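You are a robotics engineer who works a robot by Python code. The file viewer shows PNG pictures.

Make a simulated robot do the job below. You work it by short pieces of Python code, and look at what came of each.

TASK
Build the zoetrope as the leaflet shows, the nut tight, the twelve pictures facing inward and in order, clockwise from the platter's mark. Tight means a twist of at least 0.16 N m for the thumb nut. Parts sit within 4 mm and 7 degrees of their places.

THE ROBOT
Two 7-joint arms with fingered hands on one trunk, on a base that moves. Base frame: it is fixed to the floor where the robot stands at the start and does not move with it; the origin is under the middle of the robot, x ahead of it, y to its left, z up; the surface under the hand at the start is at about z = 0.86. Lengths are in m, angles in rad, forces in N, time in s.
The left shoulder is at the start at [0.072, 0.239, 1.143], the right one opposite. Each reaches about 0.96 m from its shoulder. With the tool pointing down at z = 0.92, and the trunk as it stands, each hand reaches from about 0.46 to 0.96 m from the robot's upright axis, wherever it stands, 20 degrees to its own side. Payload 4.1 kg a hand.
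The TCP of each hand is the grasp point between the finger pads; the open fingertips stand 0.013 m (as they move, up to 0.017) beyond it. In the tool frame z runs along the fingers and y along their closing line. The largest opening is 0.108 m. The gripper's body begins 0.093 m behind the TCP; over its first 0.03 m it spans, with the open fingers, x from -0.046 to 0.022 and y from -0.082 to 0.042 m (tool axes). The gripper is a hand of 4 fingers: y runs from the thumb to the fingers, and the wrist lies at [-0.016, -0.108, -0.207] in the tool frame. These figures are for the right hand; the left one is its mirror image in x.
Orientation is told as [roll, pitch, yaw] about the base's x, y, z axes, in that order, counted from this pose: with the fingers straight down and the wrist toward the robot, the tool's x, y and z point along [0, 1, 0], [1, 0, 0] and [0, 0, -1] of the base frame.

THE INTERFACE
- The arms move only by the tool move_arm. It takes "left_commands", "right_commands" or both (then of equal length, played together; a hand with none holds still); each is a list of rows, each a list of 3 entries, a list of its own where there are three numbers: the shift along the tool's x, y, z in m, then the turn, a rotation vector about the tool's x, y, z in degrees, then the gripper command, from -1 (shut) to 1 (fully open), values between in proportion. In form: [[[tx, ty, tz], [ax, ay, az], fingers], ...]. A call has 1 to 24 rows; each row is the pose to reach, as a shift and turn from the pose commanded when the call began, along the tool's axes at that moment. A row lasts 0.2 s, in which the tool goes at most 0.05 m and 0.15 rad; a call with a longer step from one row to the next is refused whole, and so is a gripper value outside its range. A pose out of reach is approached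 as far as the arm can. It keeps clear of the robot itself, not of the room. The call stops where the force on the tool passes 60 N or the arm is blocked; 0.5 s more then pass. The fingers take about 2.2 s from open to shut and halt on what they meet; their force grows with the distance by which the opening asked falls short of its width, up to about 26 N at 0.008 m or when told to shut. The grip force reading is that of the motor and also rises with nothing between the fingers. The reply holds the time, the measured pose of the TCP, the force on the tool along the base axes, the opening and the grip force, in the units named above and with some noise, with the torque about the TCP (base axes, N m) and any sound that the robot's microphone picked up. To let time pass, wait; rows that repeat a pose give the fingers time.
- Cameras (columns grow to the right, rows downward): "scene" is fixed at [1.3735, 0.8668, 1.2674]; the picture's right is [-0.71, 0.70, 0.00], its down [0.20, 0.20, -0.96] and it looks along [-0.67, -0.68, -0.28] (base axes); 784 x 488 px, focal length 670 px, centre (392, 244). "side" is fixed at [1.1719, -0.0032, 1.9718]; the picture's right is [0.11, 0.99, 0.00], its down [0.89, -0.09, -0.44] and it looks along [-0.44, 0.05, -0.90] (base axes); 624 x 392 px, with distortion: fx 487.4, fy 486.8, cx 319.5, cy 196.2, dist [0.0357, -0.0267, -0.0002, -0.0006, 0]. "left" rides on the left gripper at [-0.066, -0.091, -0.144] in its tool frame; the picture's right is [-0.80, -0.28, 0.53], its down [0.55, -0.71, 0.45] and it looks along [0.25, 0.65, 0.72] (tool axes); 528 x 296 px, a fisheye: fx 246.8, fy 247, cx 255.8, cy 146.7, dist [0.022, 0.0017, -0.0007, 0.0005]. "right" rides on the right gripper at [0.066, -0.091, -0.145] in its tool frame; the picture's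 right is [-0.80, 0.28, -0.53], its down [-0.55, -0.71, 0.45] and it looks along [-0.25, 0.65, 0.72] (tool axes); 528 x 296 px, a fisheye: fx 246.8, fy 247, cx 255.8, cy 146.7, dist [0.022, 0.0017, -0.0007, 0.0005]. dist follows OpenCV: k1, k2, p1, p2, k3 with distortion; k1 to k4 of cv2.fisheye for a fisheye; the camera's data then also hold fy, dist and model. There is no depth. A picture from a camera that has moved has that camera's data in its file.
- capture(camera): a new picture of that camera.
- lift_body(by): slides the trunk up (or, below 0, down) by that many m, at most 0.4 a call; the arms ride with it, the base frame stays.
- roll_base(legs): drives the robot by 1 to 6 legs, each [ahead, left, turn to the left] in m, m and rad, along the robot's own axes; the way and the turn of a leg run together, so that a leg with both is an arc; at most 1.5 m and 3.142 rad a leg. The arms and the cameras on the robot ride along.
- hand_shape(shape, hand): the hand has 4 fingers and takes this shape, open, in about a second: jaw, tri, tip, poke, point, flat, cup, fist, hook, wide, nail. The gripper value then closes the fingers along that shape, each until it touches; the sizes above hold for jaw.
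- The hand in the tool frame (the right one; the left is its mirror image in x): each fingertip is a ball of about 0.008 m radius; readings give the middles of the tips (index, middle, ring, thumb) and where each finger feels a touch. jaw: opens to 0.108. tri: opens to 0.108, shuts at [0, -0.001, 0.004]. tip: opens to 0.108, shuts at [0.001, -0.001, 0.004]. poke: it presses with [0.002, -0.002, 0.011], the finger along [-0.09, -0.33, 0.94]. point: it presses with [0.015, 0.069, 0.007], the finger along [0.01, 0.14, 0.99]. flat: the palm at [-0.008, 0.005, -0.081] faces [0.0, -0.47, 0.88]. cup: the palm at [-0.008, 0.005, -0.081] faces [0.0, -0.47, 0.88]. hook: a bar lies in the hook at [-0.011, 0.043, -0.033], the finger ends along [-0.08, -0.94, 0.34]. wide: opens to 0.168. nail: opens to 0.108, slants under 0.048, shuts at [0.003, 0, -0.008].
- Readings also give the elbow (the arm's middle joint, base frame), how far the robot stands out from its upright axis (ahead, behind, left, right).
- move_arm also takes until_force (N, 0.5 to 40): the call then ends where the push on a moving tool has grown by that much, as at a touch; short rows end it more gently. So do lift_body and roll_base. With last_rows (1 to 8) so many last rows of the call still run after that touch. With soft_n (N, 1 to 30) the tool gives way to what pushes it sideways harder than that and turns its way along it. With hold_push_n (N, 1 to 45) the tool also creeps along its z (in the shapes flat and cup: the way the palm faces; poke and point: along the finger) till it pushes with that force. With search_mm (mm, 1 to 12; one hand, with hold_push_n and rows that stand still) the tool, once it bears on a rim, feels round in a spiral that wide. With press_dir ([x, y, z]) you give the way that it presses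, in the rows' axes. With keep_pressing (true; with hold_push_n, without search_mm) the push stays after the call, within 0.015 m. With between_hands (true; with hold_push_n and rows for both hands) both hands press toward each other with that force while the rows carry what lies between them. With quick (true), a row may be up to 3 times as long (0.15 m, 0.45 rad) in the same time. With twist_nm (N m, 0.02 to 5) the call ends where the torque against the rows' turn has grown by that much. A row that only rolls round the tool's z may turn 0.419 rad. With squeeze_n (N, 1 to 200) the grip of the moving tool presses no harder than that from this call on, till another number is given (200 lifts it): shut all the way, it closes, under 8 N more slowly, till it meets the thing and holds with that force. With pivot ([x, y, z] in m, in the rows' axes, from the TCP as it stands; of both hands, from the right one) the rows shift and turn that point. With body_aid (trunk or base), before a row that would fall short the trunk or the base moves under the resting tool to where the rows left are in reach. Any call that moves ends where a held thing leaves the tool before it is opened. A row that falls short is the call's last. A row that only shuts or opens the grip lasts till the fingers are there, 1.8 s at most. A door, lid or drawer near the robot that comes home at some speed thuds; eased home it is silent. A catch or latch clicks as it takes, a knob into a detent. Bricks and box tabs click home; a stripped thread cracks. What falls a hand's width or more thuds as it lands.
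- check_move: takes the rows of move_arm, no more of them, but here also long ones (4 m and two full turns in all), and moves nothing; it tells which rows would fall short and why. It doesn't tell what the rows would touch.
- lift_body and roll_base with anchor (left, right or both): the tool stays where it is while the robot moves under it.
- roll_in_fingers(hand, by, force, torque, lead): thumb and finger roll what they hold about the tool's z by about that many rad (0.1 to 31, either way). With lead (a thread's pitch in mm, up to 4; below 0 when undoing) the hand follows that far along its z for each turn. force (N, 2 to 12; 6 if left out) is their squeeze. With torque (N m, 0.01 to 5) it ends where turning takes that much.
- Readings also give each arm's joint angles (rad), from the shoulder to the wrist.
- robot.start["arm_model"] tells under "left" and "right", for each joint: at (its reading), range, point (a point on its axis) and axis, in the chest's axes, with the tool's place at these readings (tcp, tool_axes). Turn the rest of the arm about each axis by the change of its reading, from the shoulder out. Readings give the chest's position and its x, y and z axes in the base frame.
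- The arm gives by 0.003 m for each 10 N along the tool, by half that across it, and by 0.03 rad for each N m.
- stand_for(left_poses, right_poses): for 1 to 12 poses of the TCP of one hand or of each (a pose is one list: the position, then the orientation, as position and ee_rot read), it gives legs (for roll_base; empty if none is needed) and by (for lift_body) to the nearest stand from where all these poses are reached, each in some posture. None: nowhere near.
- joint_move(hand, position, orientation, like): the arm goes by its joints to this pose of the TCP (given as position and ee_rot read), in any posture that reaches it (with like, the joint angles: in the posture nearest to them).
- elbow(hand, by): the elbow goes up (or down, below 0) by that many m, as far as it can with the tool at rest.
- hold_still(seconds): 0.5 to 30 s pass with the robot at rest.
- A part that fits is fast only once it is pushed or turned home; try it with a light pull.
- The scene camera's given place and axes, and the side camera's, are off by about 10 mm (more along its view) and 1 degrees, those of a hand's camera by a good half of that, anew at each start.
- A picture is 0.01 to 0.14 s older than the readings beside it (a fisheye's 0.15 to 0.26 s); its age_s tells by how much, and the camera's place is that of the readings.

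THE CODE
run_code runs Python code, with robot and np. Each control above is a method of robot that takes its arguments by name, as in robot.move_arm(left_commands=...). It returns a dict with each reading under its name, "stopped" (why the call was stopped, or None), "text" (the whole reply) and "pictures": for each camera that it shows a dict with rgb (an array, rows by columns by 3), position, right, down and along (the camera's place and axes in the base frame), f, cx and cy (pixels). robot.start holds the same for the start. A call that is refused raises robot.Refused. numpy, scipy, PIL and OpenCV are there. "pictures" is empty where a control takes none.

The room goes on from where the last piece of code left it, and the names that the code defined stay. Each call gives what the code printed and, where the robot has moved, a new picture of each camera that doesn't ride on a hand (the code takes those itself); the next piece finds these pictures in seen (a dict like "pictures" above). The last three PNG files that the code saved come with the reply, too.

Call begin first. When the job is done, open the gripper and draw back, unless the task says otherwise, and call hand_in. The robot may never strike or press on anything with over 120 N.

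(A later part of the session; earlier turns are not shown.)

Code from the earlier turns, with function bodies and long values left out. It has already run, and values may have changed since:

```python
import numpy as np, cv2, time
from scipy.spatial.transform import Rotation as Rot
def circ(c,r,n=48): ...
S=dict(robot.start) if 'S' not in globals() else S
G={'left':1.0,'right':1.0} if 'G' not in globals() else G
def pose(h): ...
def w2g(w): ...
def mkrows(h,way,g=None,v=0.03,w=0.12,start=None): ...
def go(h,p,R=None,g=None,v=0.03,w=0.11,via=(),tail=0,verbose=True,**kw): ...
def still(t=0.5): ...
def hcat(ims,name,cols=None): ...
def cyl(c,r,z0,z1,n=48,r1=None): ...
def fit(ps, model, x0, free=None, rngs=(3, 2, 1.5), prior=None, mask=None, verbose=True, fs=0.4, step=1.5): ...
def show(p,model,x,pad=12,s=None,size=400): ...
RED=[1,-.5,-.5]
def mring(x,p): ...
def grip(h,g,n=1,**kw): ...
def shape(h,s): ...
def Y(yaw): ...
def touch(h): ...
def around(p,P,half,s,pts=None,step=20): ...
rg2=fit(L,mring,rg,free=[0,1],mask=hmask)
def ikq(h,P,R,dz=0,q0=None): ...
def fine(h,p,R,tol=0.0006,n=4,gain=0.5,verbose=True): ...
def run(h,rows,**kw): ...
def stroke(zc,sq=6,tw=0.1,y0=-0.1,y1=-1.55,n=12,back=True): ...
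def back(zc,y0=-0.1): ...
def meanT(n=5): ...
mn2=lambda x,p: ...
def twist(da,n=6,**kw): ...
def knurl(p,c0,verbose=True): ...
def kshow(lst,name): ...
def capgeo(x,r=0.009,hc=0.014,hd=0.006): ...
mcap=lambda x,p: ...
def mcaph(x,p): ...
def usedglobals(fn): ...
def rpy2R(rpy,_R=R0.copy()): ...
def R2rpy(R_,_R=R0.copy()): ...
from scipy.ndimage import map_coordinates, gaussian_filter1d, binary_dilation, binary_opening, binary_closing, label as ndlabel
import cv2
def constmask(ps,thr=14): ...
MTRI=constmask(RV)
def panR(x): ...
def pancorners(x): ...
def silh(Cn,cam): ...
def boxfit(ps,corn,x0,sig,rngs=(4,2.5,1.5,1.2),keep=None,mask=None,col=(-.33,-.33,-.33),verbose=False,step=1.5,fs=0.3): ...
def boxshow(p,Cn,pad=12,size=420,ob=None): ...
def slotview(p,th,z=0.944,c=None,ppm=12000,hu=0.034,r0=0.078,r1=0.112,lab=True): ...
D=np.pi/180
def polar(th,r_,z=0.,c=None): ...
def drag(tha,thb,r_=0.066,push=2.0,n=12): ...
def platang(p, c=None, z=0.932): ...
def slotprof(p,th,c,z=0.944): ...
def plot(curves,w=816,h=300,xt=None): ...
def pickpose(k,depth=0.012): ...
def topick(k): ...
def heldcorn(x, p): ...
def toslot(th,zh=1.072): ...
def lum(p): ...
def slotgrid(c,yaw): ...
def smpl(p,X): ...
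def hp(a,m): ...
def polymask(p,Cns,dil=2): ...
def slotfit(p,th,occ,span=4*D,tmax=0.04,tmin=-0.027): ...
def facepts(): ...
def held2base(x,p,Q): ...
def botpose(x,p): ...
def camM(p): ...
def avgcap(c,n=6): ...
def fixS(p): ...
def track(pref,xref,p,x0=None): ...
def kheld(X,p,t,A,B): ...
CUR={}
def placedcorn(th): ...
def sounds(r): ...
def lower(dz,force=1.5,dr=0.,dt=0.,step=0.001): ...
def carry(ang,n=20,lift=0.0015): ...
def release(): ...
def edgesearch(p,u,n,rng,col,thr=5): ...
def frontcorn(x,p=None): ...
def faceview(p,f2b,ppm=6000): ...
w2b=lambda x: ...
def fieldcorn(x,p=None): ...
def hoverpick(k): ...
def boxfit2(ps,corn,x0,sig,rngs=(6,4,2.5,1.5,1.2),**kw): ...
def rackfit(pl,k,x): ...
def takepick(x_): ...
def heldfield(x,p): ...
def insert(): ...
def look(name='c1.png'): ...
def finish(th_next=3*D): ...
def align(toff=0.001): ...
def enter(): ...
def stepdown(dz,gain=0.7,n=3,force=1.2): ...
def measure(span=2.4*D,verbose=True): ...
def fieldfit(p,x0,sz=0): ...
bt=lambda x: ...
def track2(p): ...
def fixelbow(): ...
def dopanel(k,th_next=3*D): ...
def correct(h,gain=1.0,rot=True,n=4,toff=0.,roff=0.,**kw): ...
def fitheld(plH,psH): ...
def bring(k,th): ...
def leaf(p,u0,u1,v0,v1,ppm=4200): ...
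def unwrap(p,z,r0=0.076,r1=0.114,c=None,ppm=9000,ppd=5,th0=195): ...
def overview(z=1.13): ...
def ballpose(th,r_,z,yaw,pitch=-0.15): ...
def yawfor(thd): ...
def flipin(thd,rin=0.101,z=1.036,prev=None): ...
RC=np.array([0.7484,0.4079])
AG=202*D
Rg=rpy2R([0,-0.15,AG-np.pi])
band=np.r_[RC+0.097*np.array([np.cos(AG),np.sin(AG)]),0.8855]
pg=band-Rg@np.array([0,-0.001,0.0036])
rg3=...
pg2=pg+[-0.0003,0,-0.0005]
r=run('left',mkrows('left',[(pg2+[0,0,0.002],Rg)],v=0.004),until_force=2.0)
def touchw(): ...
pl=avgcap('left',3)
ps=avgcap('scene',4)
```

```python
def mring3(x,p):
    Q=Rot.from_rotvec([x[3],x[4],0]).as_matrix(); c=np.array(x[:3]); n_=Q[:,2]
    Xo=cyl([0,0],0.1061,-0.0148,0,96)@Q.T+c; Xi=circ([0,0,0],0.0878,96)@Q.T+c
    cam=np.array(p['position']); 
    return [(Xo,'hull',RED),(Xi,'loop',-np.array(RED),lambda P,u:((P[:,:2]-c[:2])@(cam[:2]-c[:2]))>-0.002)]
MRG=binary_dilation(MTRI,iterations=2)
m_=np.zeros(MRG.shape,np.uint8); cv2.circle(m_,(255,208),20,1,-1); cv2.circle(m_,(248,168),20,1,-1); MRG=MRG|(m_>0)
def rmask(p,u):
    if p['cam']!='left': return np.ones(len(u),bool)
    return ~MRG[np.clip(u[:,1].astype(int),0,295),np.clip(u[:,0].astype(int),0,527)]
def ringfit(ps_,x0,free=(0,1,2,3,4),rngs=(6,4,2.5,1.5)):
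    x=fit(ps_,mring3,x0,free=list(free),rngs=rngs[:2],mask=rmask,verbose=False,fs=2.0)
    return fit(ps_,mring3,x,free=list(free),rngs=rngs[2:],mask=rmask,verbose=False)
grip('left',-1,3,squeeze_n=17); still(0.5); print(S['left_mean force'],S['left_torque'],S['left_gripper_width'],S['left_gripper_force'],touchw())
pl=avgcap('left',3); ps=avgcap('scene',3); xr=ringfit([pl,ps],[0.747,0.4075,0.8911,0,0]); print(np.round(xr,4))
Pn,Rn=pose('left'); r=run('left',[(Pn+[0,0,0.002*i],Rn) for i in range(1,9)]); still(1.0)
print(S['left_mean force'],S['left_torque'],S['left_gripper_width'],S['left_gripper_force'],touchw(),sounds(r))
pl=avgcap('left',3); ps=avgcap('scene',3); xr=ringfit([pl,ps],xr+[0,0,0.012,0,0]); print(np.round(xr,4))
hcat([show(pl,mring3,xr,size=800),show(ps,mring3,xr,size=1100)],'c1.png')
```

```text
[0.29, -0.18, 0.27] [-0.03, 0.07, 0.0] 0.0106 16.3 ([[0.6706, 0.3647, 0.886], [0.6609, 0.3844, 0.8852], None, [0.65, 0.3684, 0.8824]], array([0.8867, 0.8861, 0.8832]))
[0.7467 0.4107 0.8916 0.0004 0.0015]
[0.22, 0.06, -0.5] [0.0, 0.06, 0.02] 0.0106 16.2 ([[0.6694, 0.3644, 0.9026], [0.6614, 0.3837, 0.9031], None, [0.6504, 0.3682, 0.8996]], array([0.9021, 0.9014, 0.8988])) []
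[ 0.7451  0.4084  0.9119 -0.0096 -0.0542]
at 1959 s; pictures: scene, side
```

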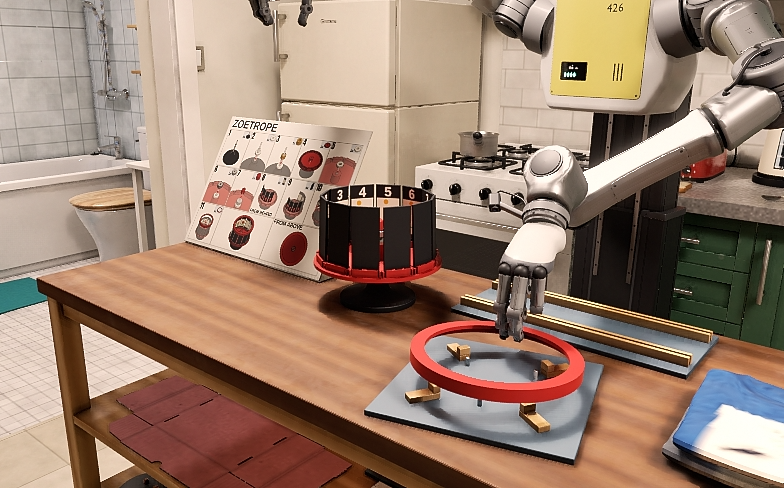

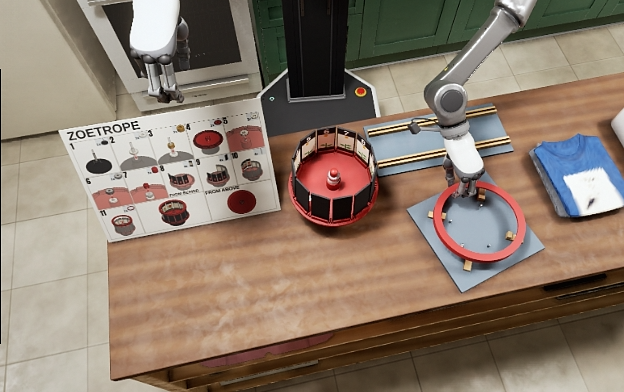

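```python
def ringin(x,p):
    Pt=np.array(p['S']['left_position']); Rt=rpy2R(p['S']['left_ee_rot']); return Rt.T@(x[:3]-Pt),Rt.T@Rot.from_rotvec([x[3],x[4],0]).as_matrix()[:,2]
def ringout(ci,ni,p):
    Pt=np.array(p['S']['left_position']); Rt=rpy2R(p['S']['left_ee_rot']); n_=Rt@ni; return np.r_[Pt+Rt@ci,-n_[1],n_[0]]
RI=ringin(xr,pl); print(np.round(RI,4))
for i in range(2):
    still(4.0); pl=avgcap('left',3); ps=avgcap('scene',3); xr=ringfit([pl,ps],ringout(*RI,pl)); RI=ringin(xr,pl); print(np.round(xr,4),np.round(RI,4).tolist(),S['left_mean force'],S['left_gripper_force'],touch('left'))
xh=ringfit([pl],xr); print('hand only',np.round(xh,4))
hcat([show(pl,mring3,xr,size=700),show(ps,mring3,xr,size=900)],'c1.png')
```

```text
[[ 0.0018  0.0928  0.0061]
 [ 0.031   0.105  -0.994 ]]
[ 0.745   0.4084  0.912  -0.0096 -0.0554] [[0.0017, 0.0928, 0.006], [0.0315, 0.1039, -0.9941]] [-0.01, 0.09, -0.41] 16.8 [[-0.0111, 0.0052, 0.0021], [0.0098, 0.006, 0.002], None, [0.0, -0.0108, 0.0031]]
[ 0.7594  0.4123  0.915   0.0726 -0.1043] [[0.0, 0.1078, 0.0052], [-0.0265, 0.0281, -0.9993]] [0.1, -0.05, -0.6] 11.9 [[-0.0116, 0.0081, -0.0088], [0.0093, -0.0009, 0.0022], None, [-0.0023, -0.0047, 0.0001]]
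hand only [ 0.745   0.3981  0.9527  0.2276 -0.3989]
at 1967 s; pictures: scene, side, c1.png
```

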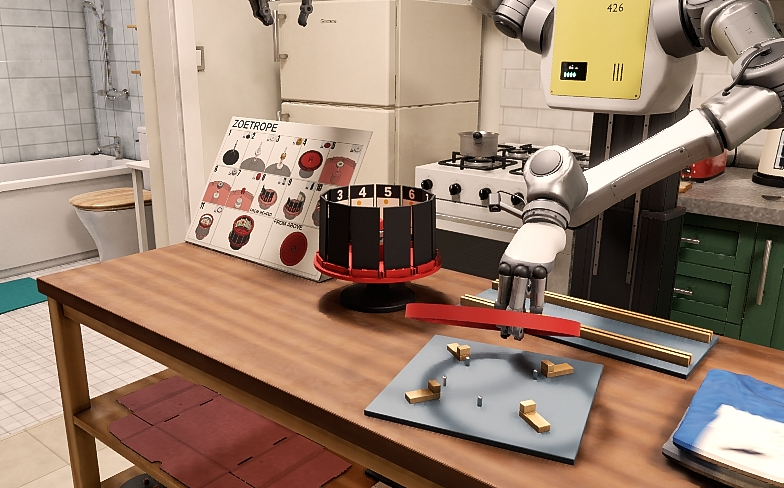

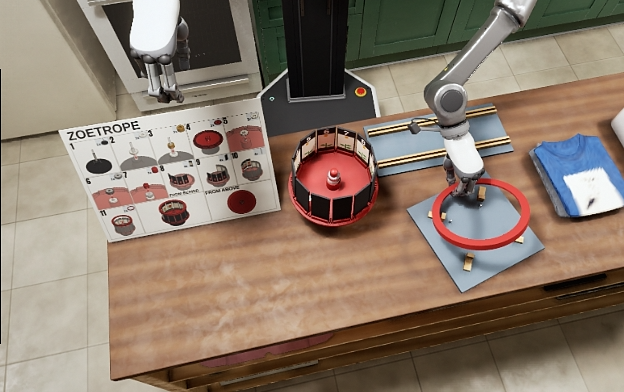

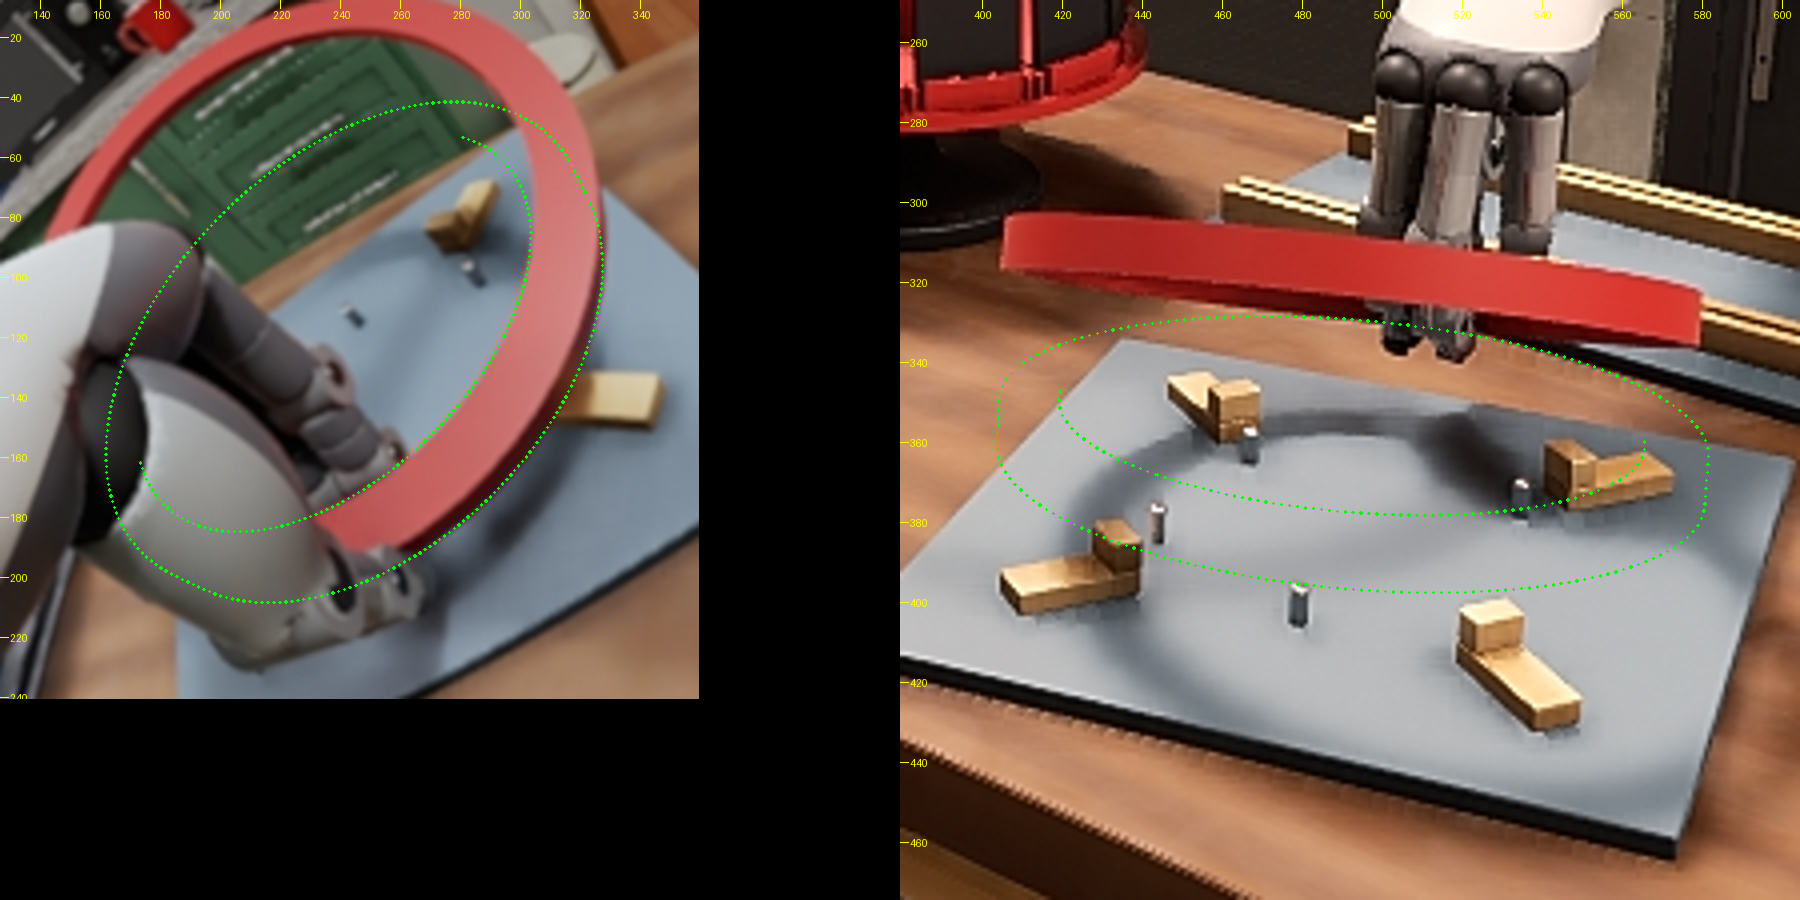

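```python
def mring3(x,p):
    Q=Rot.from_rotvec([x[3],x[4],0]).as_matrix(); c=np.array(x[:3]); n_=Q[:,2]
    Xo=cyl([0,0],0.1061,-0.0148,0,96)@Q.T+c; Xi=circ([0,0,0],0.0878,96)@Q.T+c
    cam=np.array(p['position']); d=cam-c; out=[(Xo,'hull',RED)]
    if d@n_>0.25*np.linalg.norm(d):
        d=d-(d@n_)*n_; out.append((Xi,'loop',-np.array(RED),lambda P,u:((P-c)@d)>-0.002))
    return out
def ringin(x,p):
    Pt=np.array(p['S']['left_position']); Rt=rpy2R(p['S']['left_ee_rot']); return Rt.T@(x[:3]-Pt),Rt.T@Rot.from_rotvec([x[3],x[4],0]).as_matrix()[:,2]
def ringout(ci,ni,p):
    Pt=np.array(p['S']['left_position']); Rt=rpy2R(p['S']['left_ee_rot']); n_=Rt@ni; a=np.arccos(n_[2])/max(np.hypot(n_[0],n_[1]),1e-9); return np.r_[Pt+Rt@ci,-n_[1]*a,n_[0]*a]
pdn=avgcap('side',3)
x=np.array([0.740,0.40,0.955,0.23,-0.42])
for i in range(3): x=ringfit([pl,ps,pdn],x,rngs=(10,6,3,1.5))
print(np.round(x,4),np.round(ringin(x,pl),4),S['left_fingertips'])
hcat([show(pl,mring3,x,size=640),show(ps,mring3,x,size=640),show(pdn,mring3,x,size=640)],'c1.png',cols=3)
```

```text
[ 0.7416  0.3972  0.9558  0.229  -0.3734] [[-0.0073  0.0921 -0.0384]
 [-0.0695 -0.2761 -0.9586]] [[-0.0094, 0.0054, 0.0045], [0.0085, 0.0056, 0.0037], [0.028, -0.0045, -0.0713], [-0.0013, -0.0117, 0.002]]
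at 1967 s; pictures: c1.png
```

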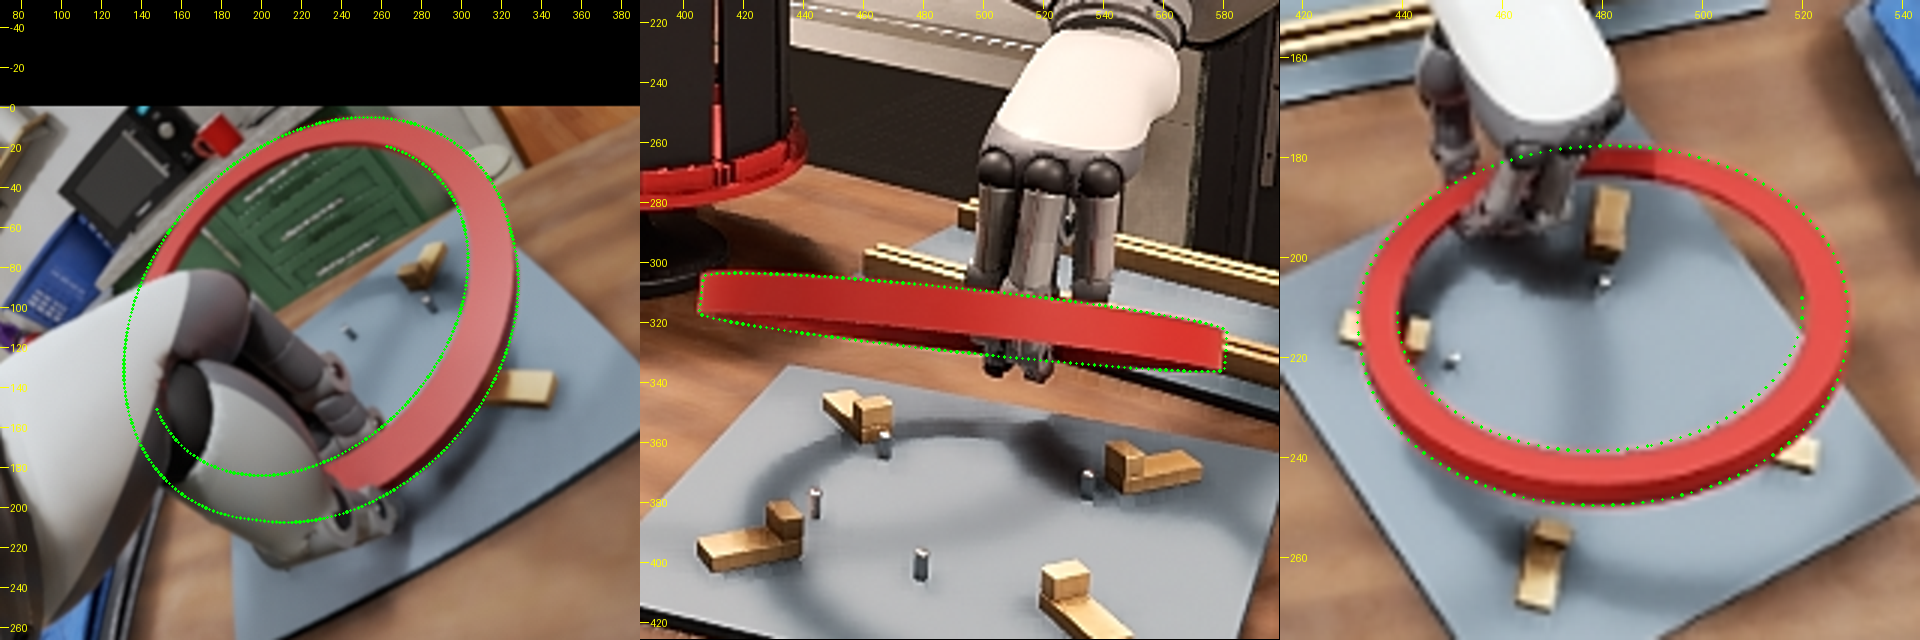

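```python
def ringpose(RI,c,Rcur,n=(0,0,1.),yaw=0.):
    n0=Rcur@RI[1]; n=np.array(n,float)/np.linalg.norm(n); ax=np.cross(n0,n); a=np.arctan2(np.linalg.norm(ax),n0@n)
    Rn=Rot.from_rotvec(n*yaw).as_matrix()@Rot.from_rotvec(ax/max(np.linalg.norm(ax),1e-9)*a).as_matrix()@Rcur
    return np.array(c)-Rn@RI[0],Rn
RI=ringin(x,pl); Pn,Rn=pose('left')
p1,R1=ringpose(RI,np.r_[RC,0.8911+0.014],Rn); print(p1,R2rpy(R1),ikq('left',p1,R1))
tips=np.array(S['left_fingertips'])[[0,1,3]]; print('balls z',(p1+tips@R1.T)[:,2],'nails z',(p1+(tips+[[0,0.004,0.0095],[0,0.004,0.0095],[0,-0.004,0.0095]])@R1.T)[:,2])
go('left',p1,R1,v=0.004,w=0.04,tail=1); still(0.5)
pl=avgcap('left',3); ps=avgcap('scene',3); x=ringfit([pl,ps],ringout(*RI,pl)); RI=ringin(x,pl); print(np.round(x,4),np.round(RI,4).tolist(),touch('left'),S['left_gripper_force'])
hcat([show(pl,mring3,x,size=700),show(ps,mring3,x,size=900)],'c1.png')
```

```text
[0.6544 0.3756 0.8932] [-0.0724  0.2798  0.3761] (array([ 1.08,  0.78, -1.45,  1.28,  1.03, -0.95,  1.35]), 0.0)
balls z [0.888  0.8875 0.8946] nails z [0.8778 0.8773 0.8866]
 left t 1969.9 p [0.6531, 0.3754, 0.8952] rot [-0.079, 0.276, 0.379] F [-0.2, -0.2, -0.4] T [-0.02, 0.1, -0.03] w 0.0041 gf 12.4 stop: None
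[0.7478 0.4078 0.9054 0.007  0.0101] [[-0.008, 0.0933, -0.0367], [-0.0843, -0.2659, -0.9603]] [[-0.0114, 0.0076, -0.0089], [0.0097, 0.0, 0.0021], None, [-0.0015, -0.0049, -0.0004]] 12.2
at 1970 s; pictures: scene, side, c1.png
```

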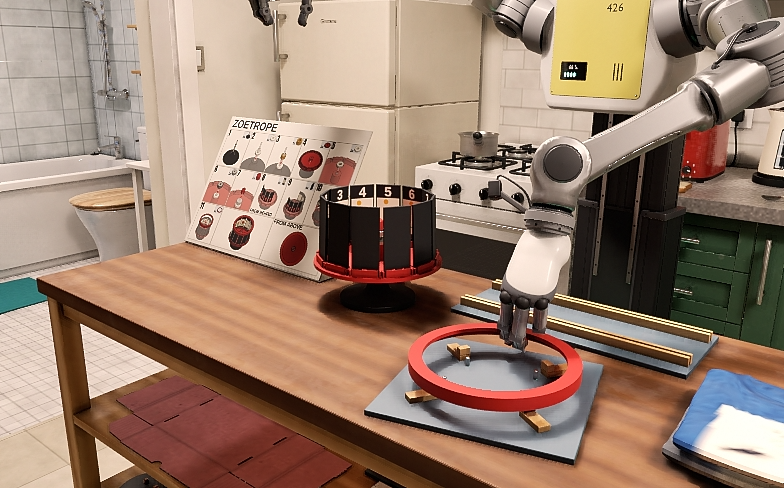

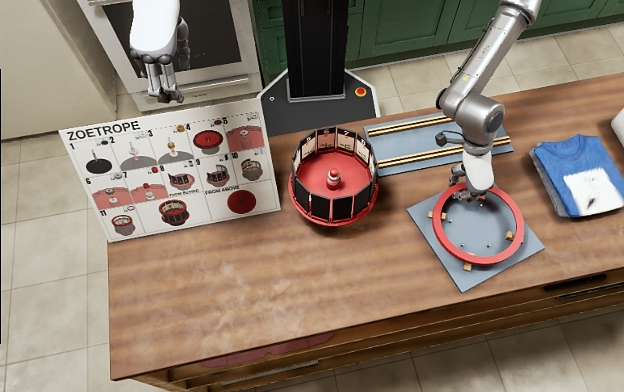

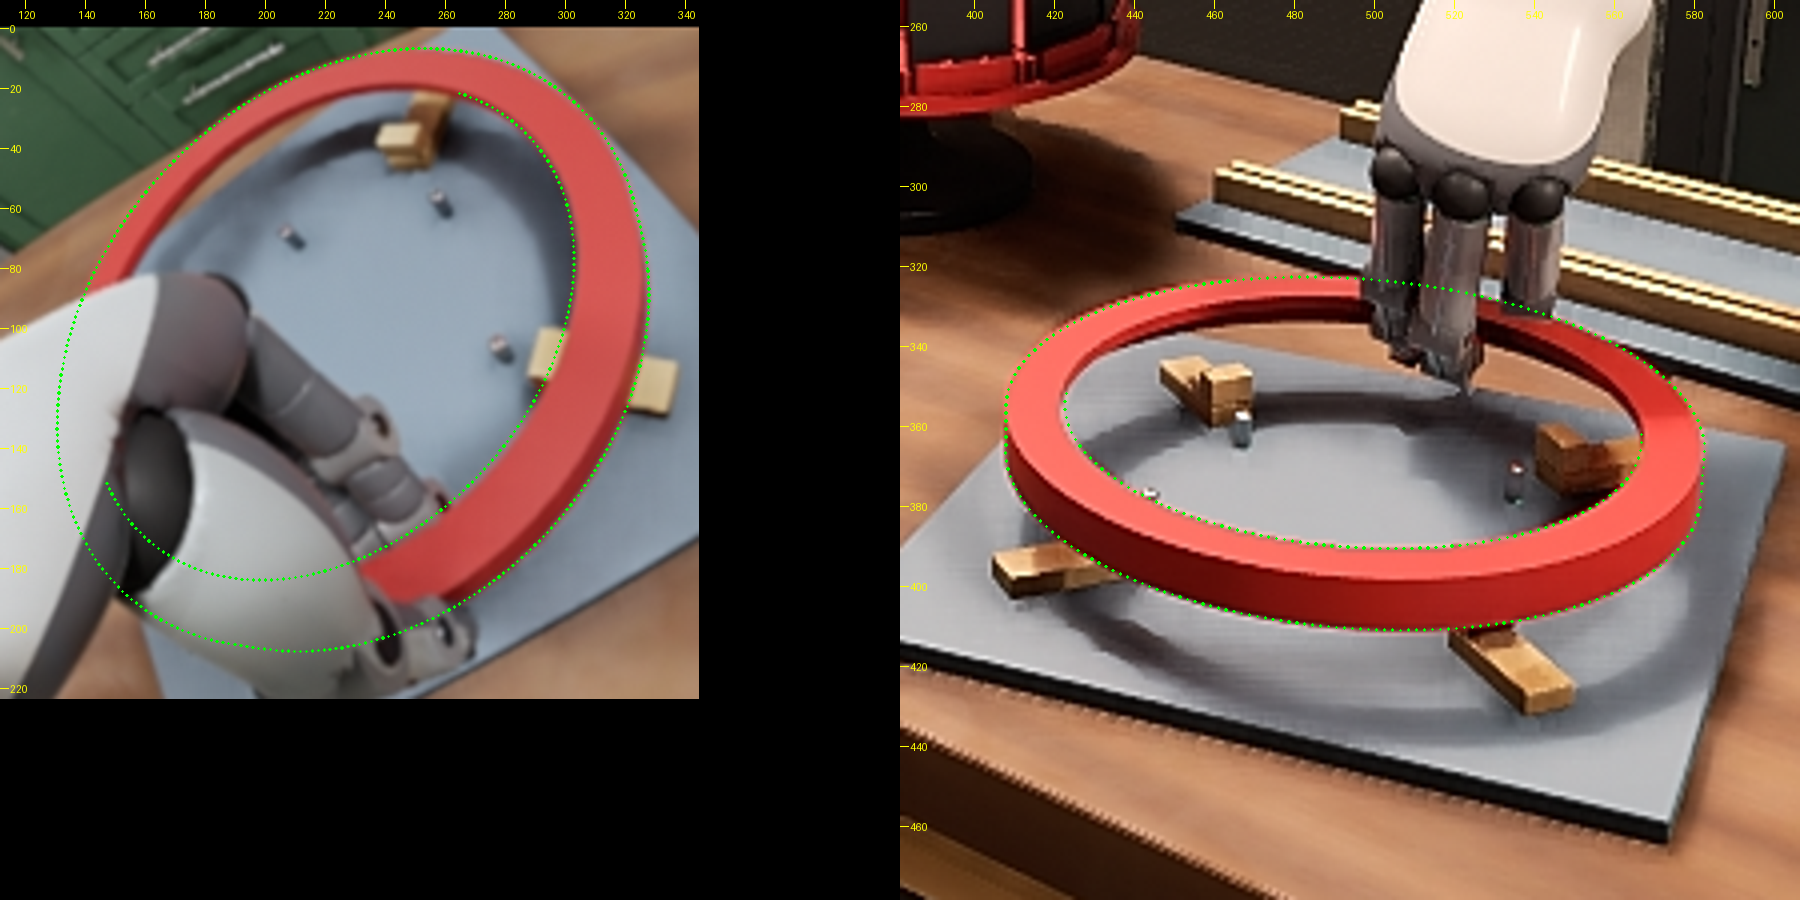

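```python
Pn,Rn=pose('left')
p2,R2=ringpose(RI,np.r_[RC,0.8911+0.0035],Rn,n=(0.02*np.cos(22*D),0.02*np.sin(22*D),1))
r=run('left',mkrows('left',[(p2,R2)],v=0.001,w=0.01),until_force=1.5); print(r['stopped'],pose('left')[0],S['left_contact_force'])
def nailz():
    Pn,Rn=pose('left'); tips=np.array(S['left_fingertips'])[[0,1,3]]; return np.round((Pn+(tips+[[0,0.004,0.0095],[0,0.004,0.0095],[0,-0.004,0.0095]])@Rn.T)[:,2],4)
print(nailz())
for w_,dz in((0.012,0.001),(0.020,0.0015)):
    G['left']=w2g(w_); Pn,Rn=pose('left'); r=run('left',[(Pn+[0,0,dz],Rn)]*3); still(0.5); print(w_,S['left_gripper_width'],S['left_mean force'],nailz(),touch('left'),sounds(r))
pl=avgcap('left',3); ps=avgcap('scene',3); x=ringfit([pl,ps],np.r_[RC,0.892,0,0]); print(np.round(x,4))
hcat([show(pl,mring3,x,size=700),show(ps,mring3,x,size=900)],'c1.png')
```

```text
None [0.6539 0.3759 0.8836] [0.6, -0.3, -0.4]
[0.8683 0.8675 0.8773]
0.012 0.009 [0.0, 0.1, -0.48] [0.8692 0.869  0.8789] [[-0.0114, 0.0094, -0.0054], None, None, [-0.0023, -0.0054, -0.0001]] []
0.02 0.0199 [-0.22, -0.62, 0.51] [0.869  0.8688 0.882 ] None []
[0.7494 0.406  0.8904 0.002  0.0076]
at 1976 s; pictures: scene, side, c1.png
```

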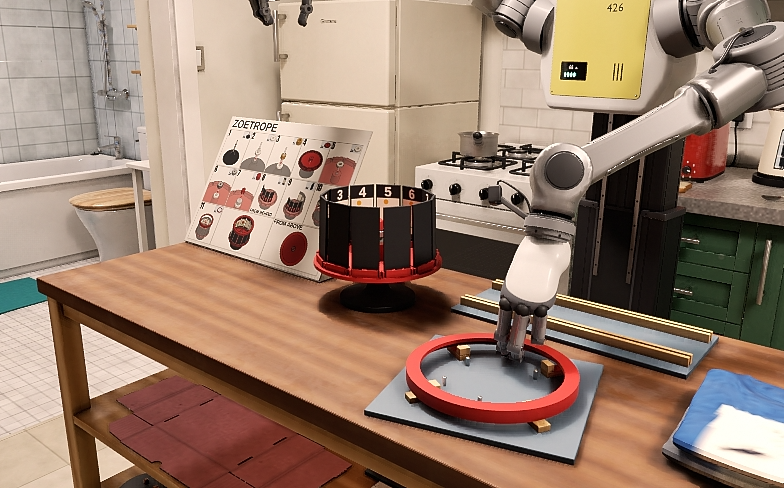

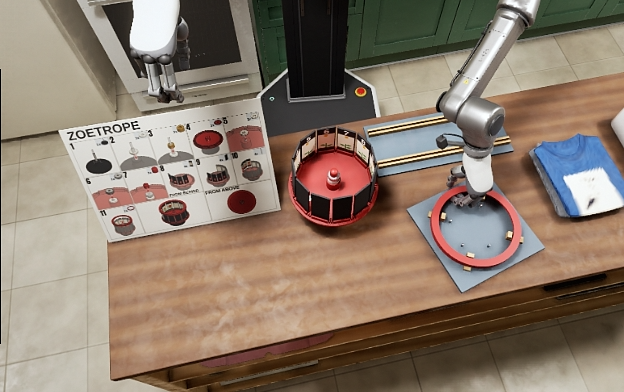

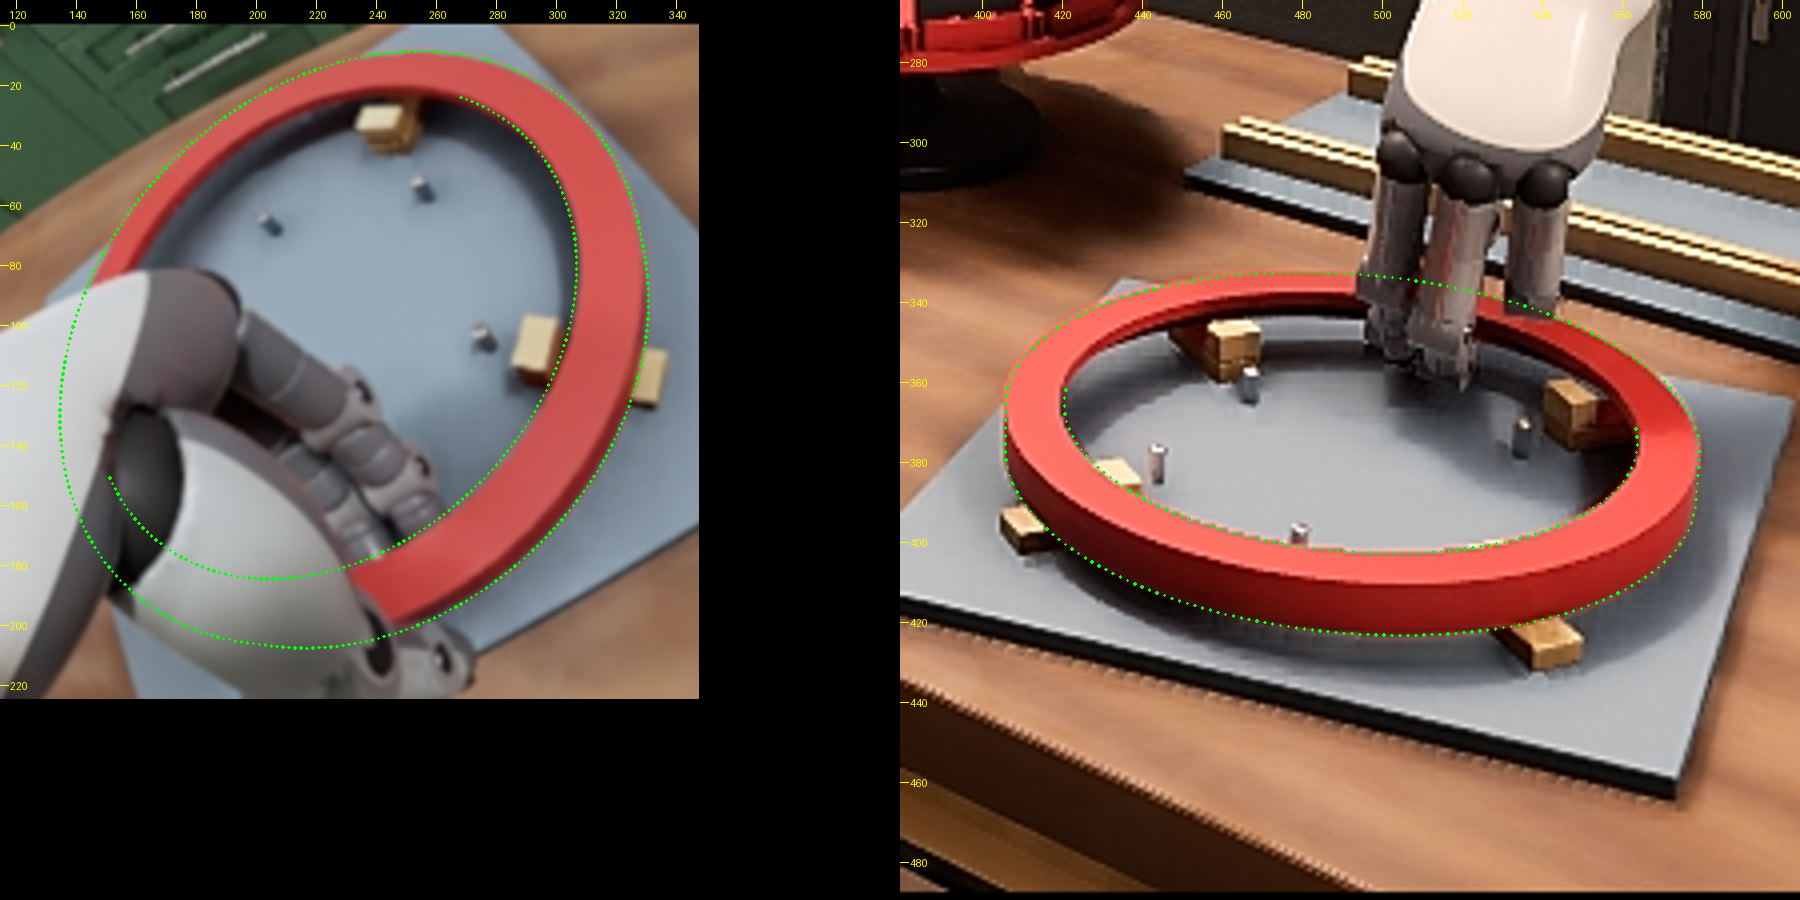

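```python
RC=x[:2].copy(); erg=np.array([np.cos(AG),np.sin(AG),0]); Pn,Rn=pose('left')
G['left']=w2g(0.028); run('left',mkrows('left',[(Pn-erg*0.003+[0,0,0.0025],rpy2R([-0.03,0.1,AG-np.pi]))],v=0.002,w=0.03)); print(touch('left'),nailz())
G['left']=w2g(0.038); Rg=rpy2R([0,-0.17,AG-np.pi]); band=np.r_[RC,0.8875]+0.097*erg; pg=band-Rg@np.array([0,-0.0028,0.0036])
run('left',mkrows('left',[(pg+[0,0,0.002],Rg)],v=0.002,w=0.035)); print(touch('left'),nailz())
fine('left',pg,Rg,n=3); still(0.5)
pl=avgcap('left',3); x=ringfit([pl],np.r_[RC,0.8911,0,0],free=(0,1)); xz=ringfit([pl,avgcap('scene',3)],np.r_[RC,0.8911,0,0]); print(np.round(x,4),np.round(xz,4),pose('left')[0])
grip('left',-1,2,squeeze_n=7); still(0.6)
print(S['left_mean force'],S['left_gripper_width'],S['left_gripper_force'],touch('left'),touchw())
pl=avgcap('left',3); ps=avgcap('scene',4)
hcat([show(pl,mring3,x,size=800),around(ps,band+[0,0,0.01],40,10)],'c1.png')
```

```text
None [0.8735 0.874  0.8796]
None [0.8837 0.884  0.875 ]
fine left [-0.4  0.9 -0.4] rot 0.003 n 2 t 1982.3
[0.7495 0.4061 0.8911 0.     0.    ] [ 0.7499  0.4059  0.8907 -0.0012  0.0039] [0.6611 0.3714 0.8911]
[0.34, 0.24, 0.67] 0.014 6.6 [[-0.0099, 0.0094, 0.0039], [0.0109, 0.0099, 0.0026], None, [0.0, -0.0079, 0.0043]] ([[0.6735, 0.3661, 0.8885], [0.666, 0.3854, 0.8898], None, [0.6541, 0.3688, 0.8851]], array([0.8888, 0.8898, 0.8856]))
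at 1985 s; pictures: scene, side, c1.png
```

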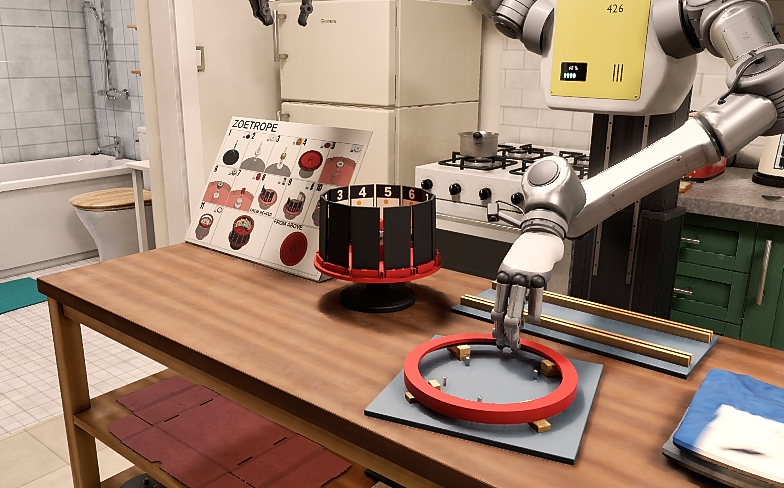

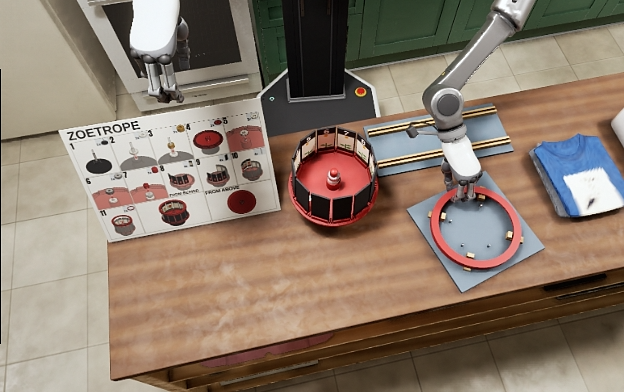

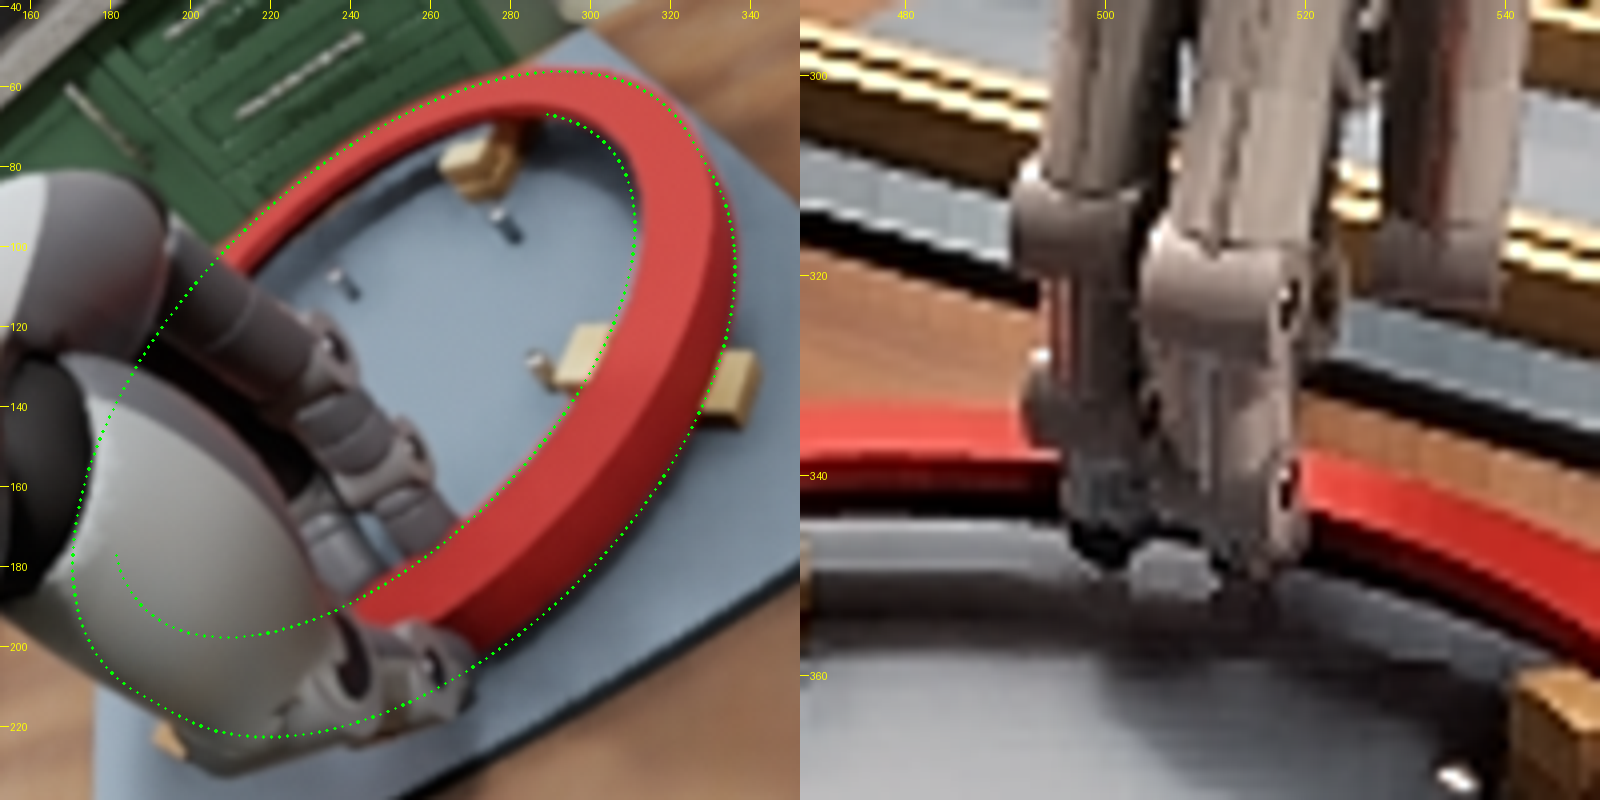

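```python
grip('left',-1,3,squeeze_n=11); still(0.5); print(S['left_gripper_width'],S['left_gripper_force'],touchw())
pl=avgcap('left',2); ps=avgcap('scene',2); x=ringfit([pl,ps],np.r_[RC+[0.002,0],0.8911,0,0]); RI=ringin(x,pl); print(np.round(x,4),np.round(RI,4).tolist())
Pn,Rn=pose('left'); r=run('left',[(Pn+[0,0,0.0015*i],Rn) for i in range(1,7)])
for i in range(5):
    still(0.5 if i==0 else 4.0); pl=avgcap('left',2); ps=avgcap('scene',2); x=ringfit([pl,ps],ringout(*RI,pl)); RI=ringin(x,pl); print(np.round(x,4),np.round(RI,4).tolist(),S['left_gripper_force'],S['left_gripper_width'],touch('left'))
hcat([show(pl,mring3,x,size=700),show(ps,mring3,x,size=900)],'c1.png')
```

```text
0.0141 11.0 ([[0.6719, 0.3659, 0.8892], [0.6651, 0.3843, 0.8889], None, [0.653, 0.3685, 0.8846]], array([0.8886, 0.8893, 0.8858]))
[ 0.7527  0.403   0.8905 -0.0023  0.0032] [[-0.0054, 0.0957, 0.0168], [-0.0, 0.1749, -0.9846]]
Traceback (most recent call last):
  File "code181", line 5, in <module>
    still(0.5 if i==0 else 4.0); pl=avgcap('left',2); ps=avgcap('scene',2); x=ringfit([pl,ps],ringout(*RI,pl)); RI=ringin(x,pl); print(np.round(x,4),np.round(RI,4).tolist(),S['left_gripper_force'],S['left_gripper_width'],touch('left'))
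                                                                              ~~~~~~~^^^^^^^^^^^^^^^^^^^^^^^^^
  File "code175", line 12, in ringfit
    x=fit(ps_,mring3,x0,free=list(free),rngs=rngs[:2],mask=rmask,verbose=False,fs=2.0)
IndexError: list index out of range
at 1989 s; pictures: scene, side
```

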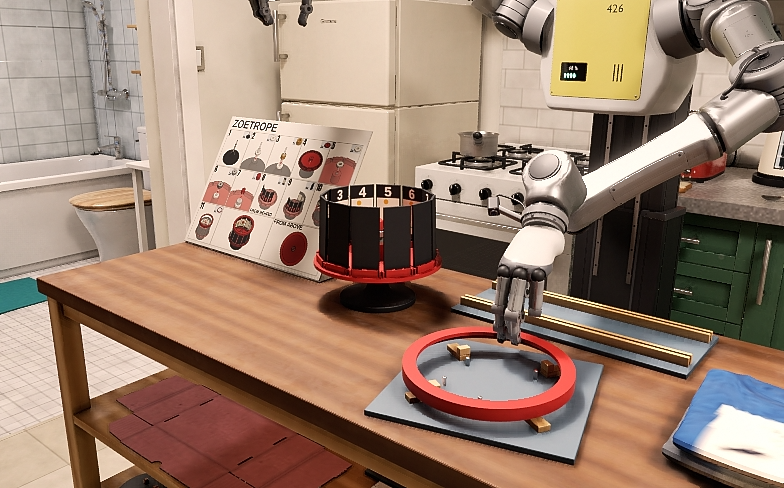

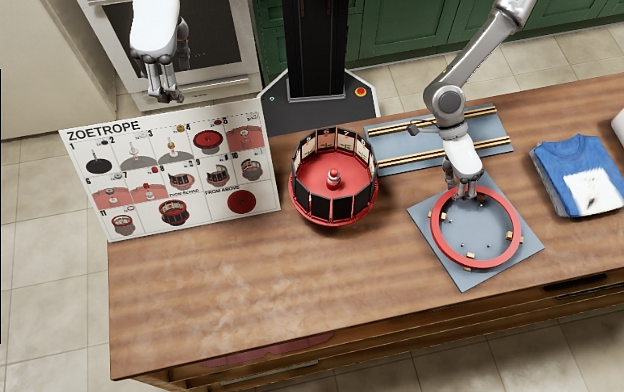

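```python
def mring3(x,p):
    Q=Rot.from_rotvec([x[3],x[4],0]).as_matrix(); c=np.array(x[:3]); n_=Q[:,2]
    Xo=cyl([0,0],0.1061,-0.0148,0,96)@Q.T+c; Xi=circ([0,0,0],0.0878,96)@Q.T+c
    d=np.array(p['position'])-c; ok=d@n_>0.2*np.linalg.norm(d); d=d-(d@n_)*n_
    return [(Xo,'hull',RED),(Xi,'loop',-np.array(RED),lambda P,u:(((P-c)@d)>-0.002)&ok)]
def rstate(x0=None,tag=''):
    global RI
    pl=avgcap('left',2); ps=avgcap('scene',2); x=ringfit([pl,ps],ringout(*RI,pl) if x0 is None else x0,rngs=(8,4,2.5,1.5)); RI=ringin(x,pl)
    print(tag,'t',S['time'],np.round(x,4),np.round(RI,4).tolist(),S['left_gripper_force'],S['left_gripper_width'],touch('left')); CUR.update(rl=pl,rs=ps,rx=x); return x
def rshow(): hcat([show(CUR['rl'],mring3,CUR['rx'],size=700),show(CUR['rs'],mring3,CUR['rx'],size=900)],'c1.png')
x=rstate(np.array([0.752,0.403,0.895,-0.02,0.04])); print(S['left_mean force'],S['left_torque'])
still(2.0); x=rstate(); rshow()
```

```text
t 1989.0 [ 0.7534  0.4027  0.8967 -0.0249  0.0297] [[-0.0063, 0.0941, 0.02], [0.0109, 0.2064, -0.9784]] 11.2 0.0127 [[-0.0104, 0.009, 0.0034], [0.0113, 0.0096, 0.0027], None, [-0.0002, -0.009, 0.0037]]
[-0.38, 0.6, -0.48] [-0.02, 0.02, 0.0]
 t 1991.0 [ 0.7533  0.4027  0.896  -0.0278  0.0374] [[-0.0063, 0.0939, 0.0207], [0.0107, 0.2144, -0.9767]] 10.8 0.0135 [[-0.0093, 0.0079, 0.0034], [0.0108, 0.0105, 0.003], None, [-0.0001, -0.0087, 0.0036]]
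at 1991 s; pictures: scene, side, c1.png
```

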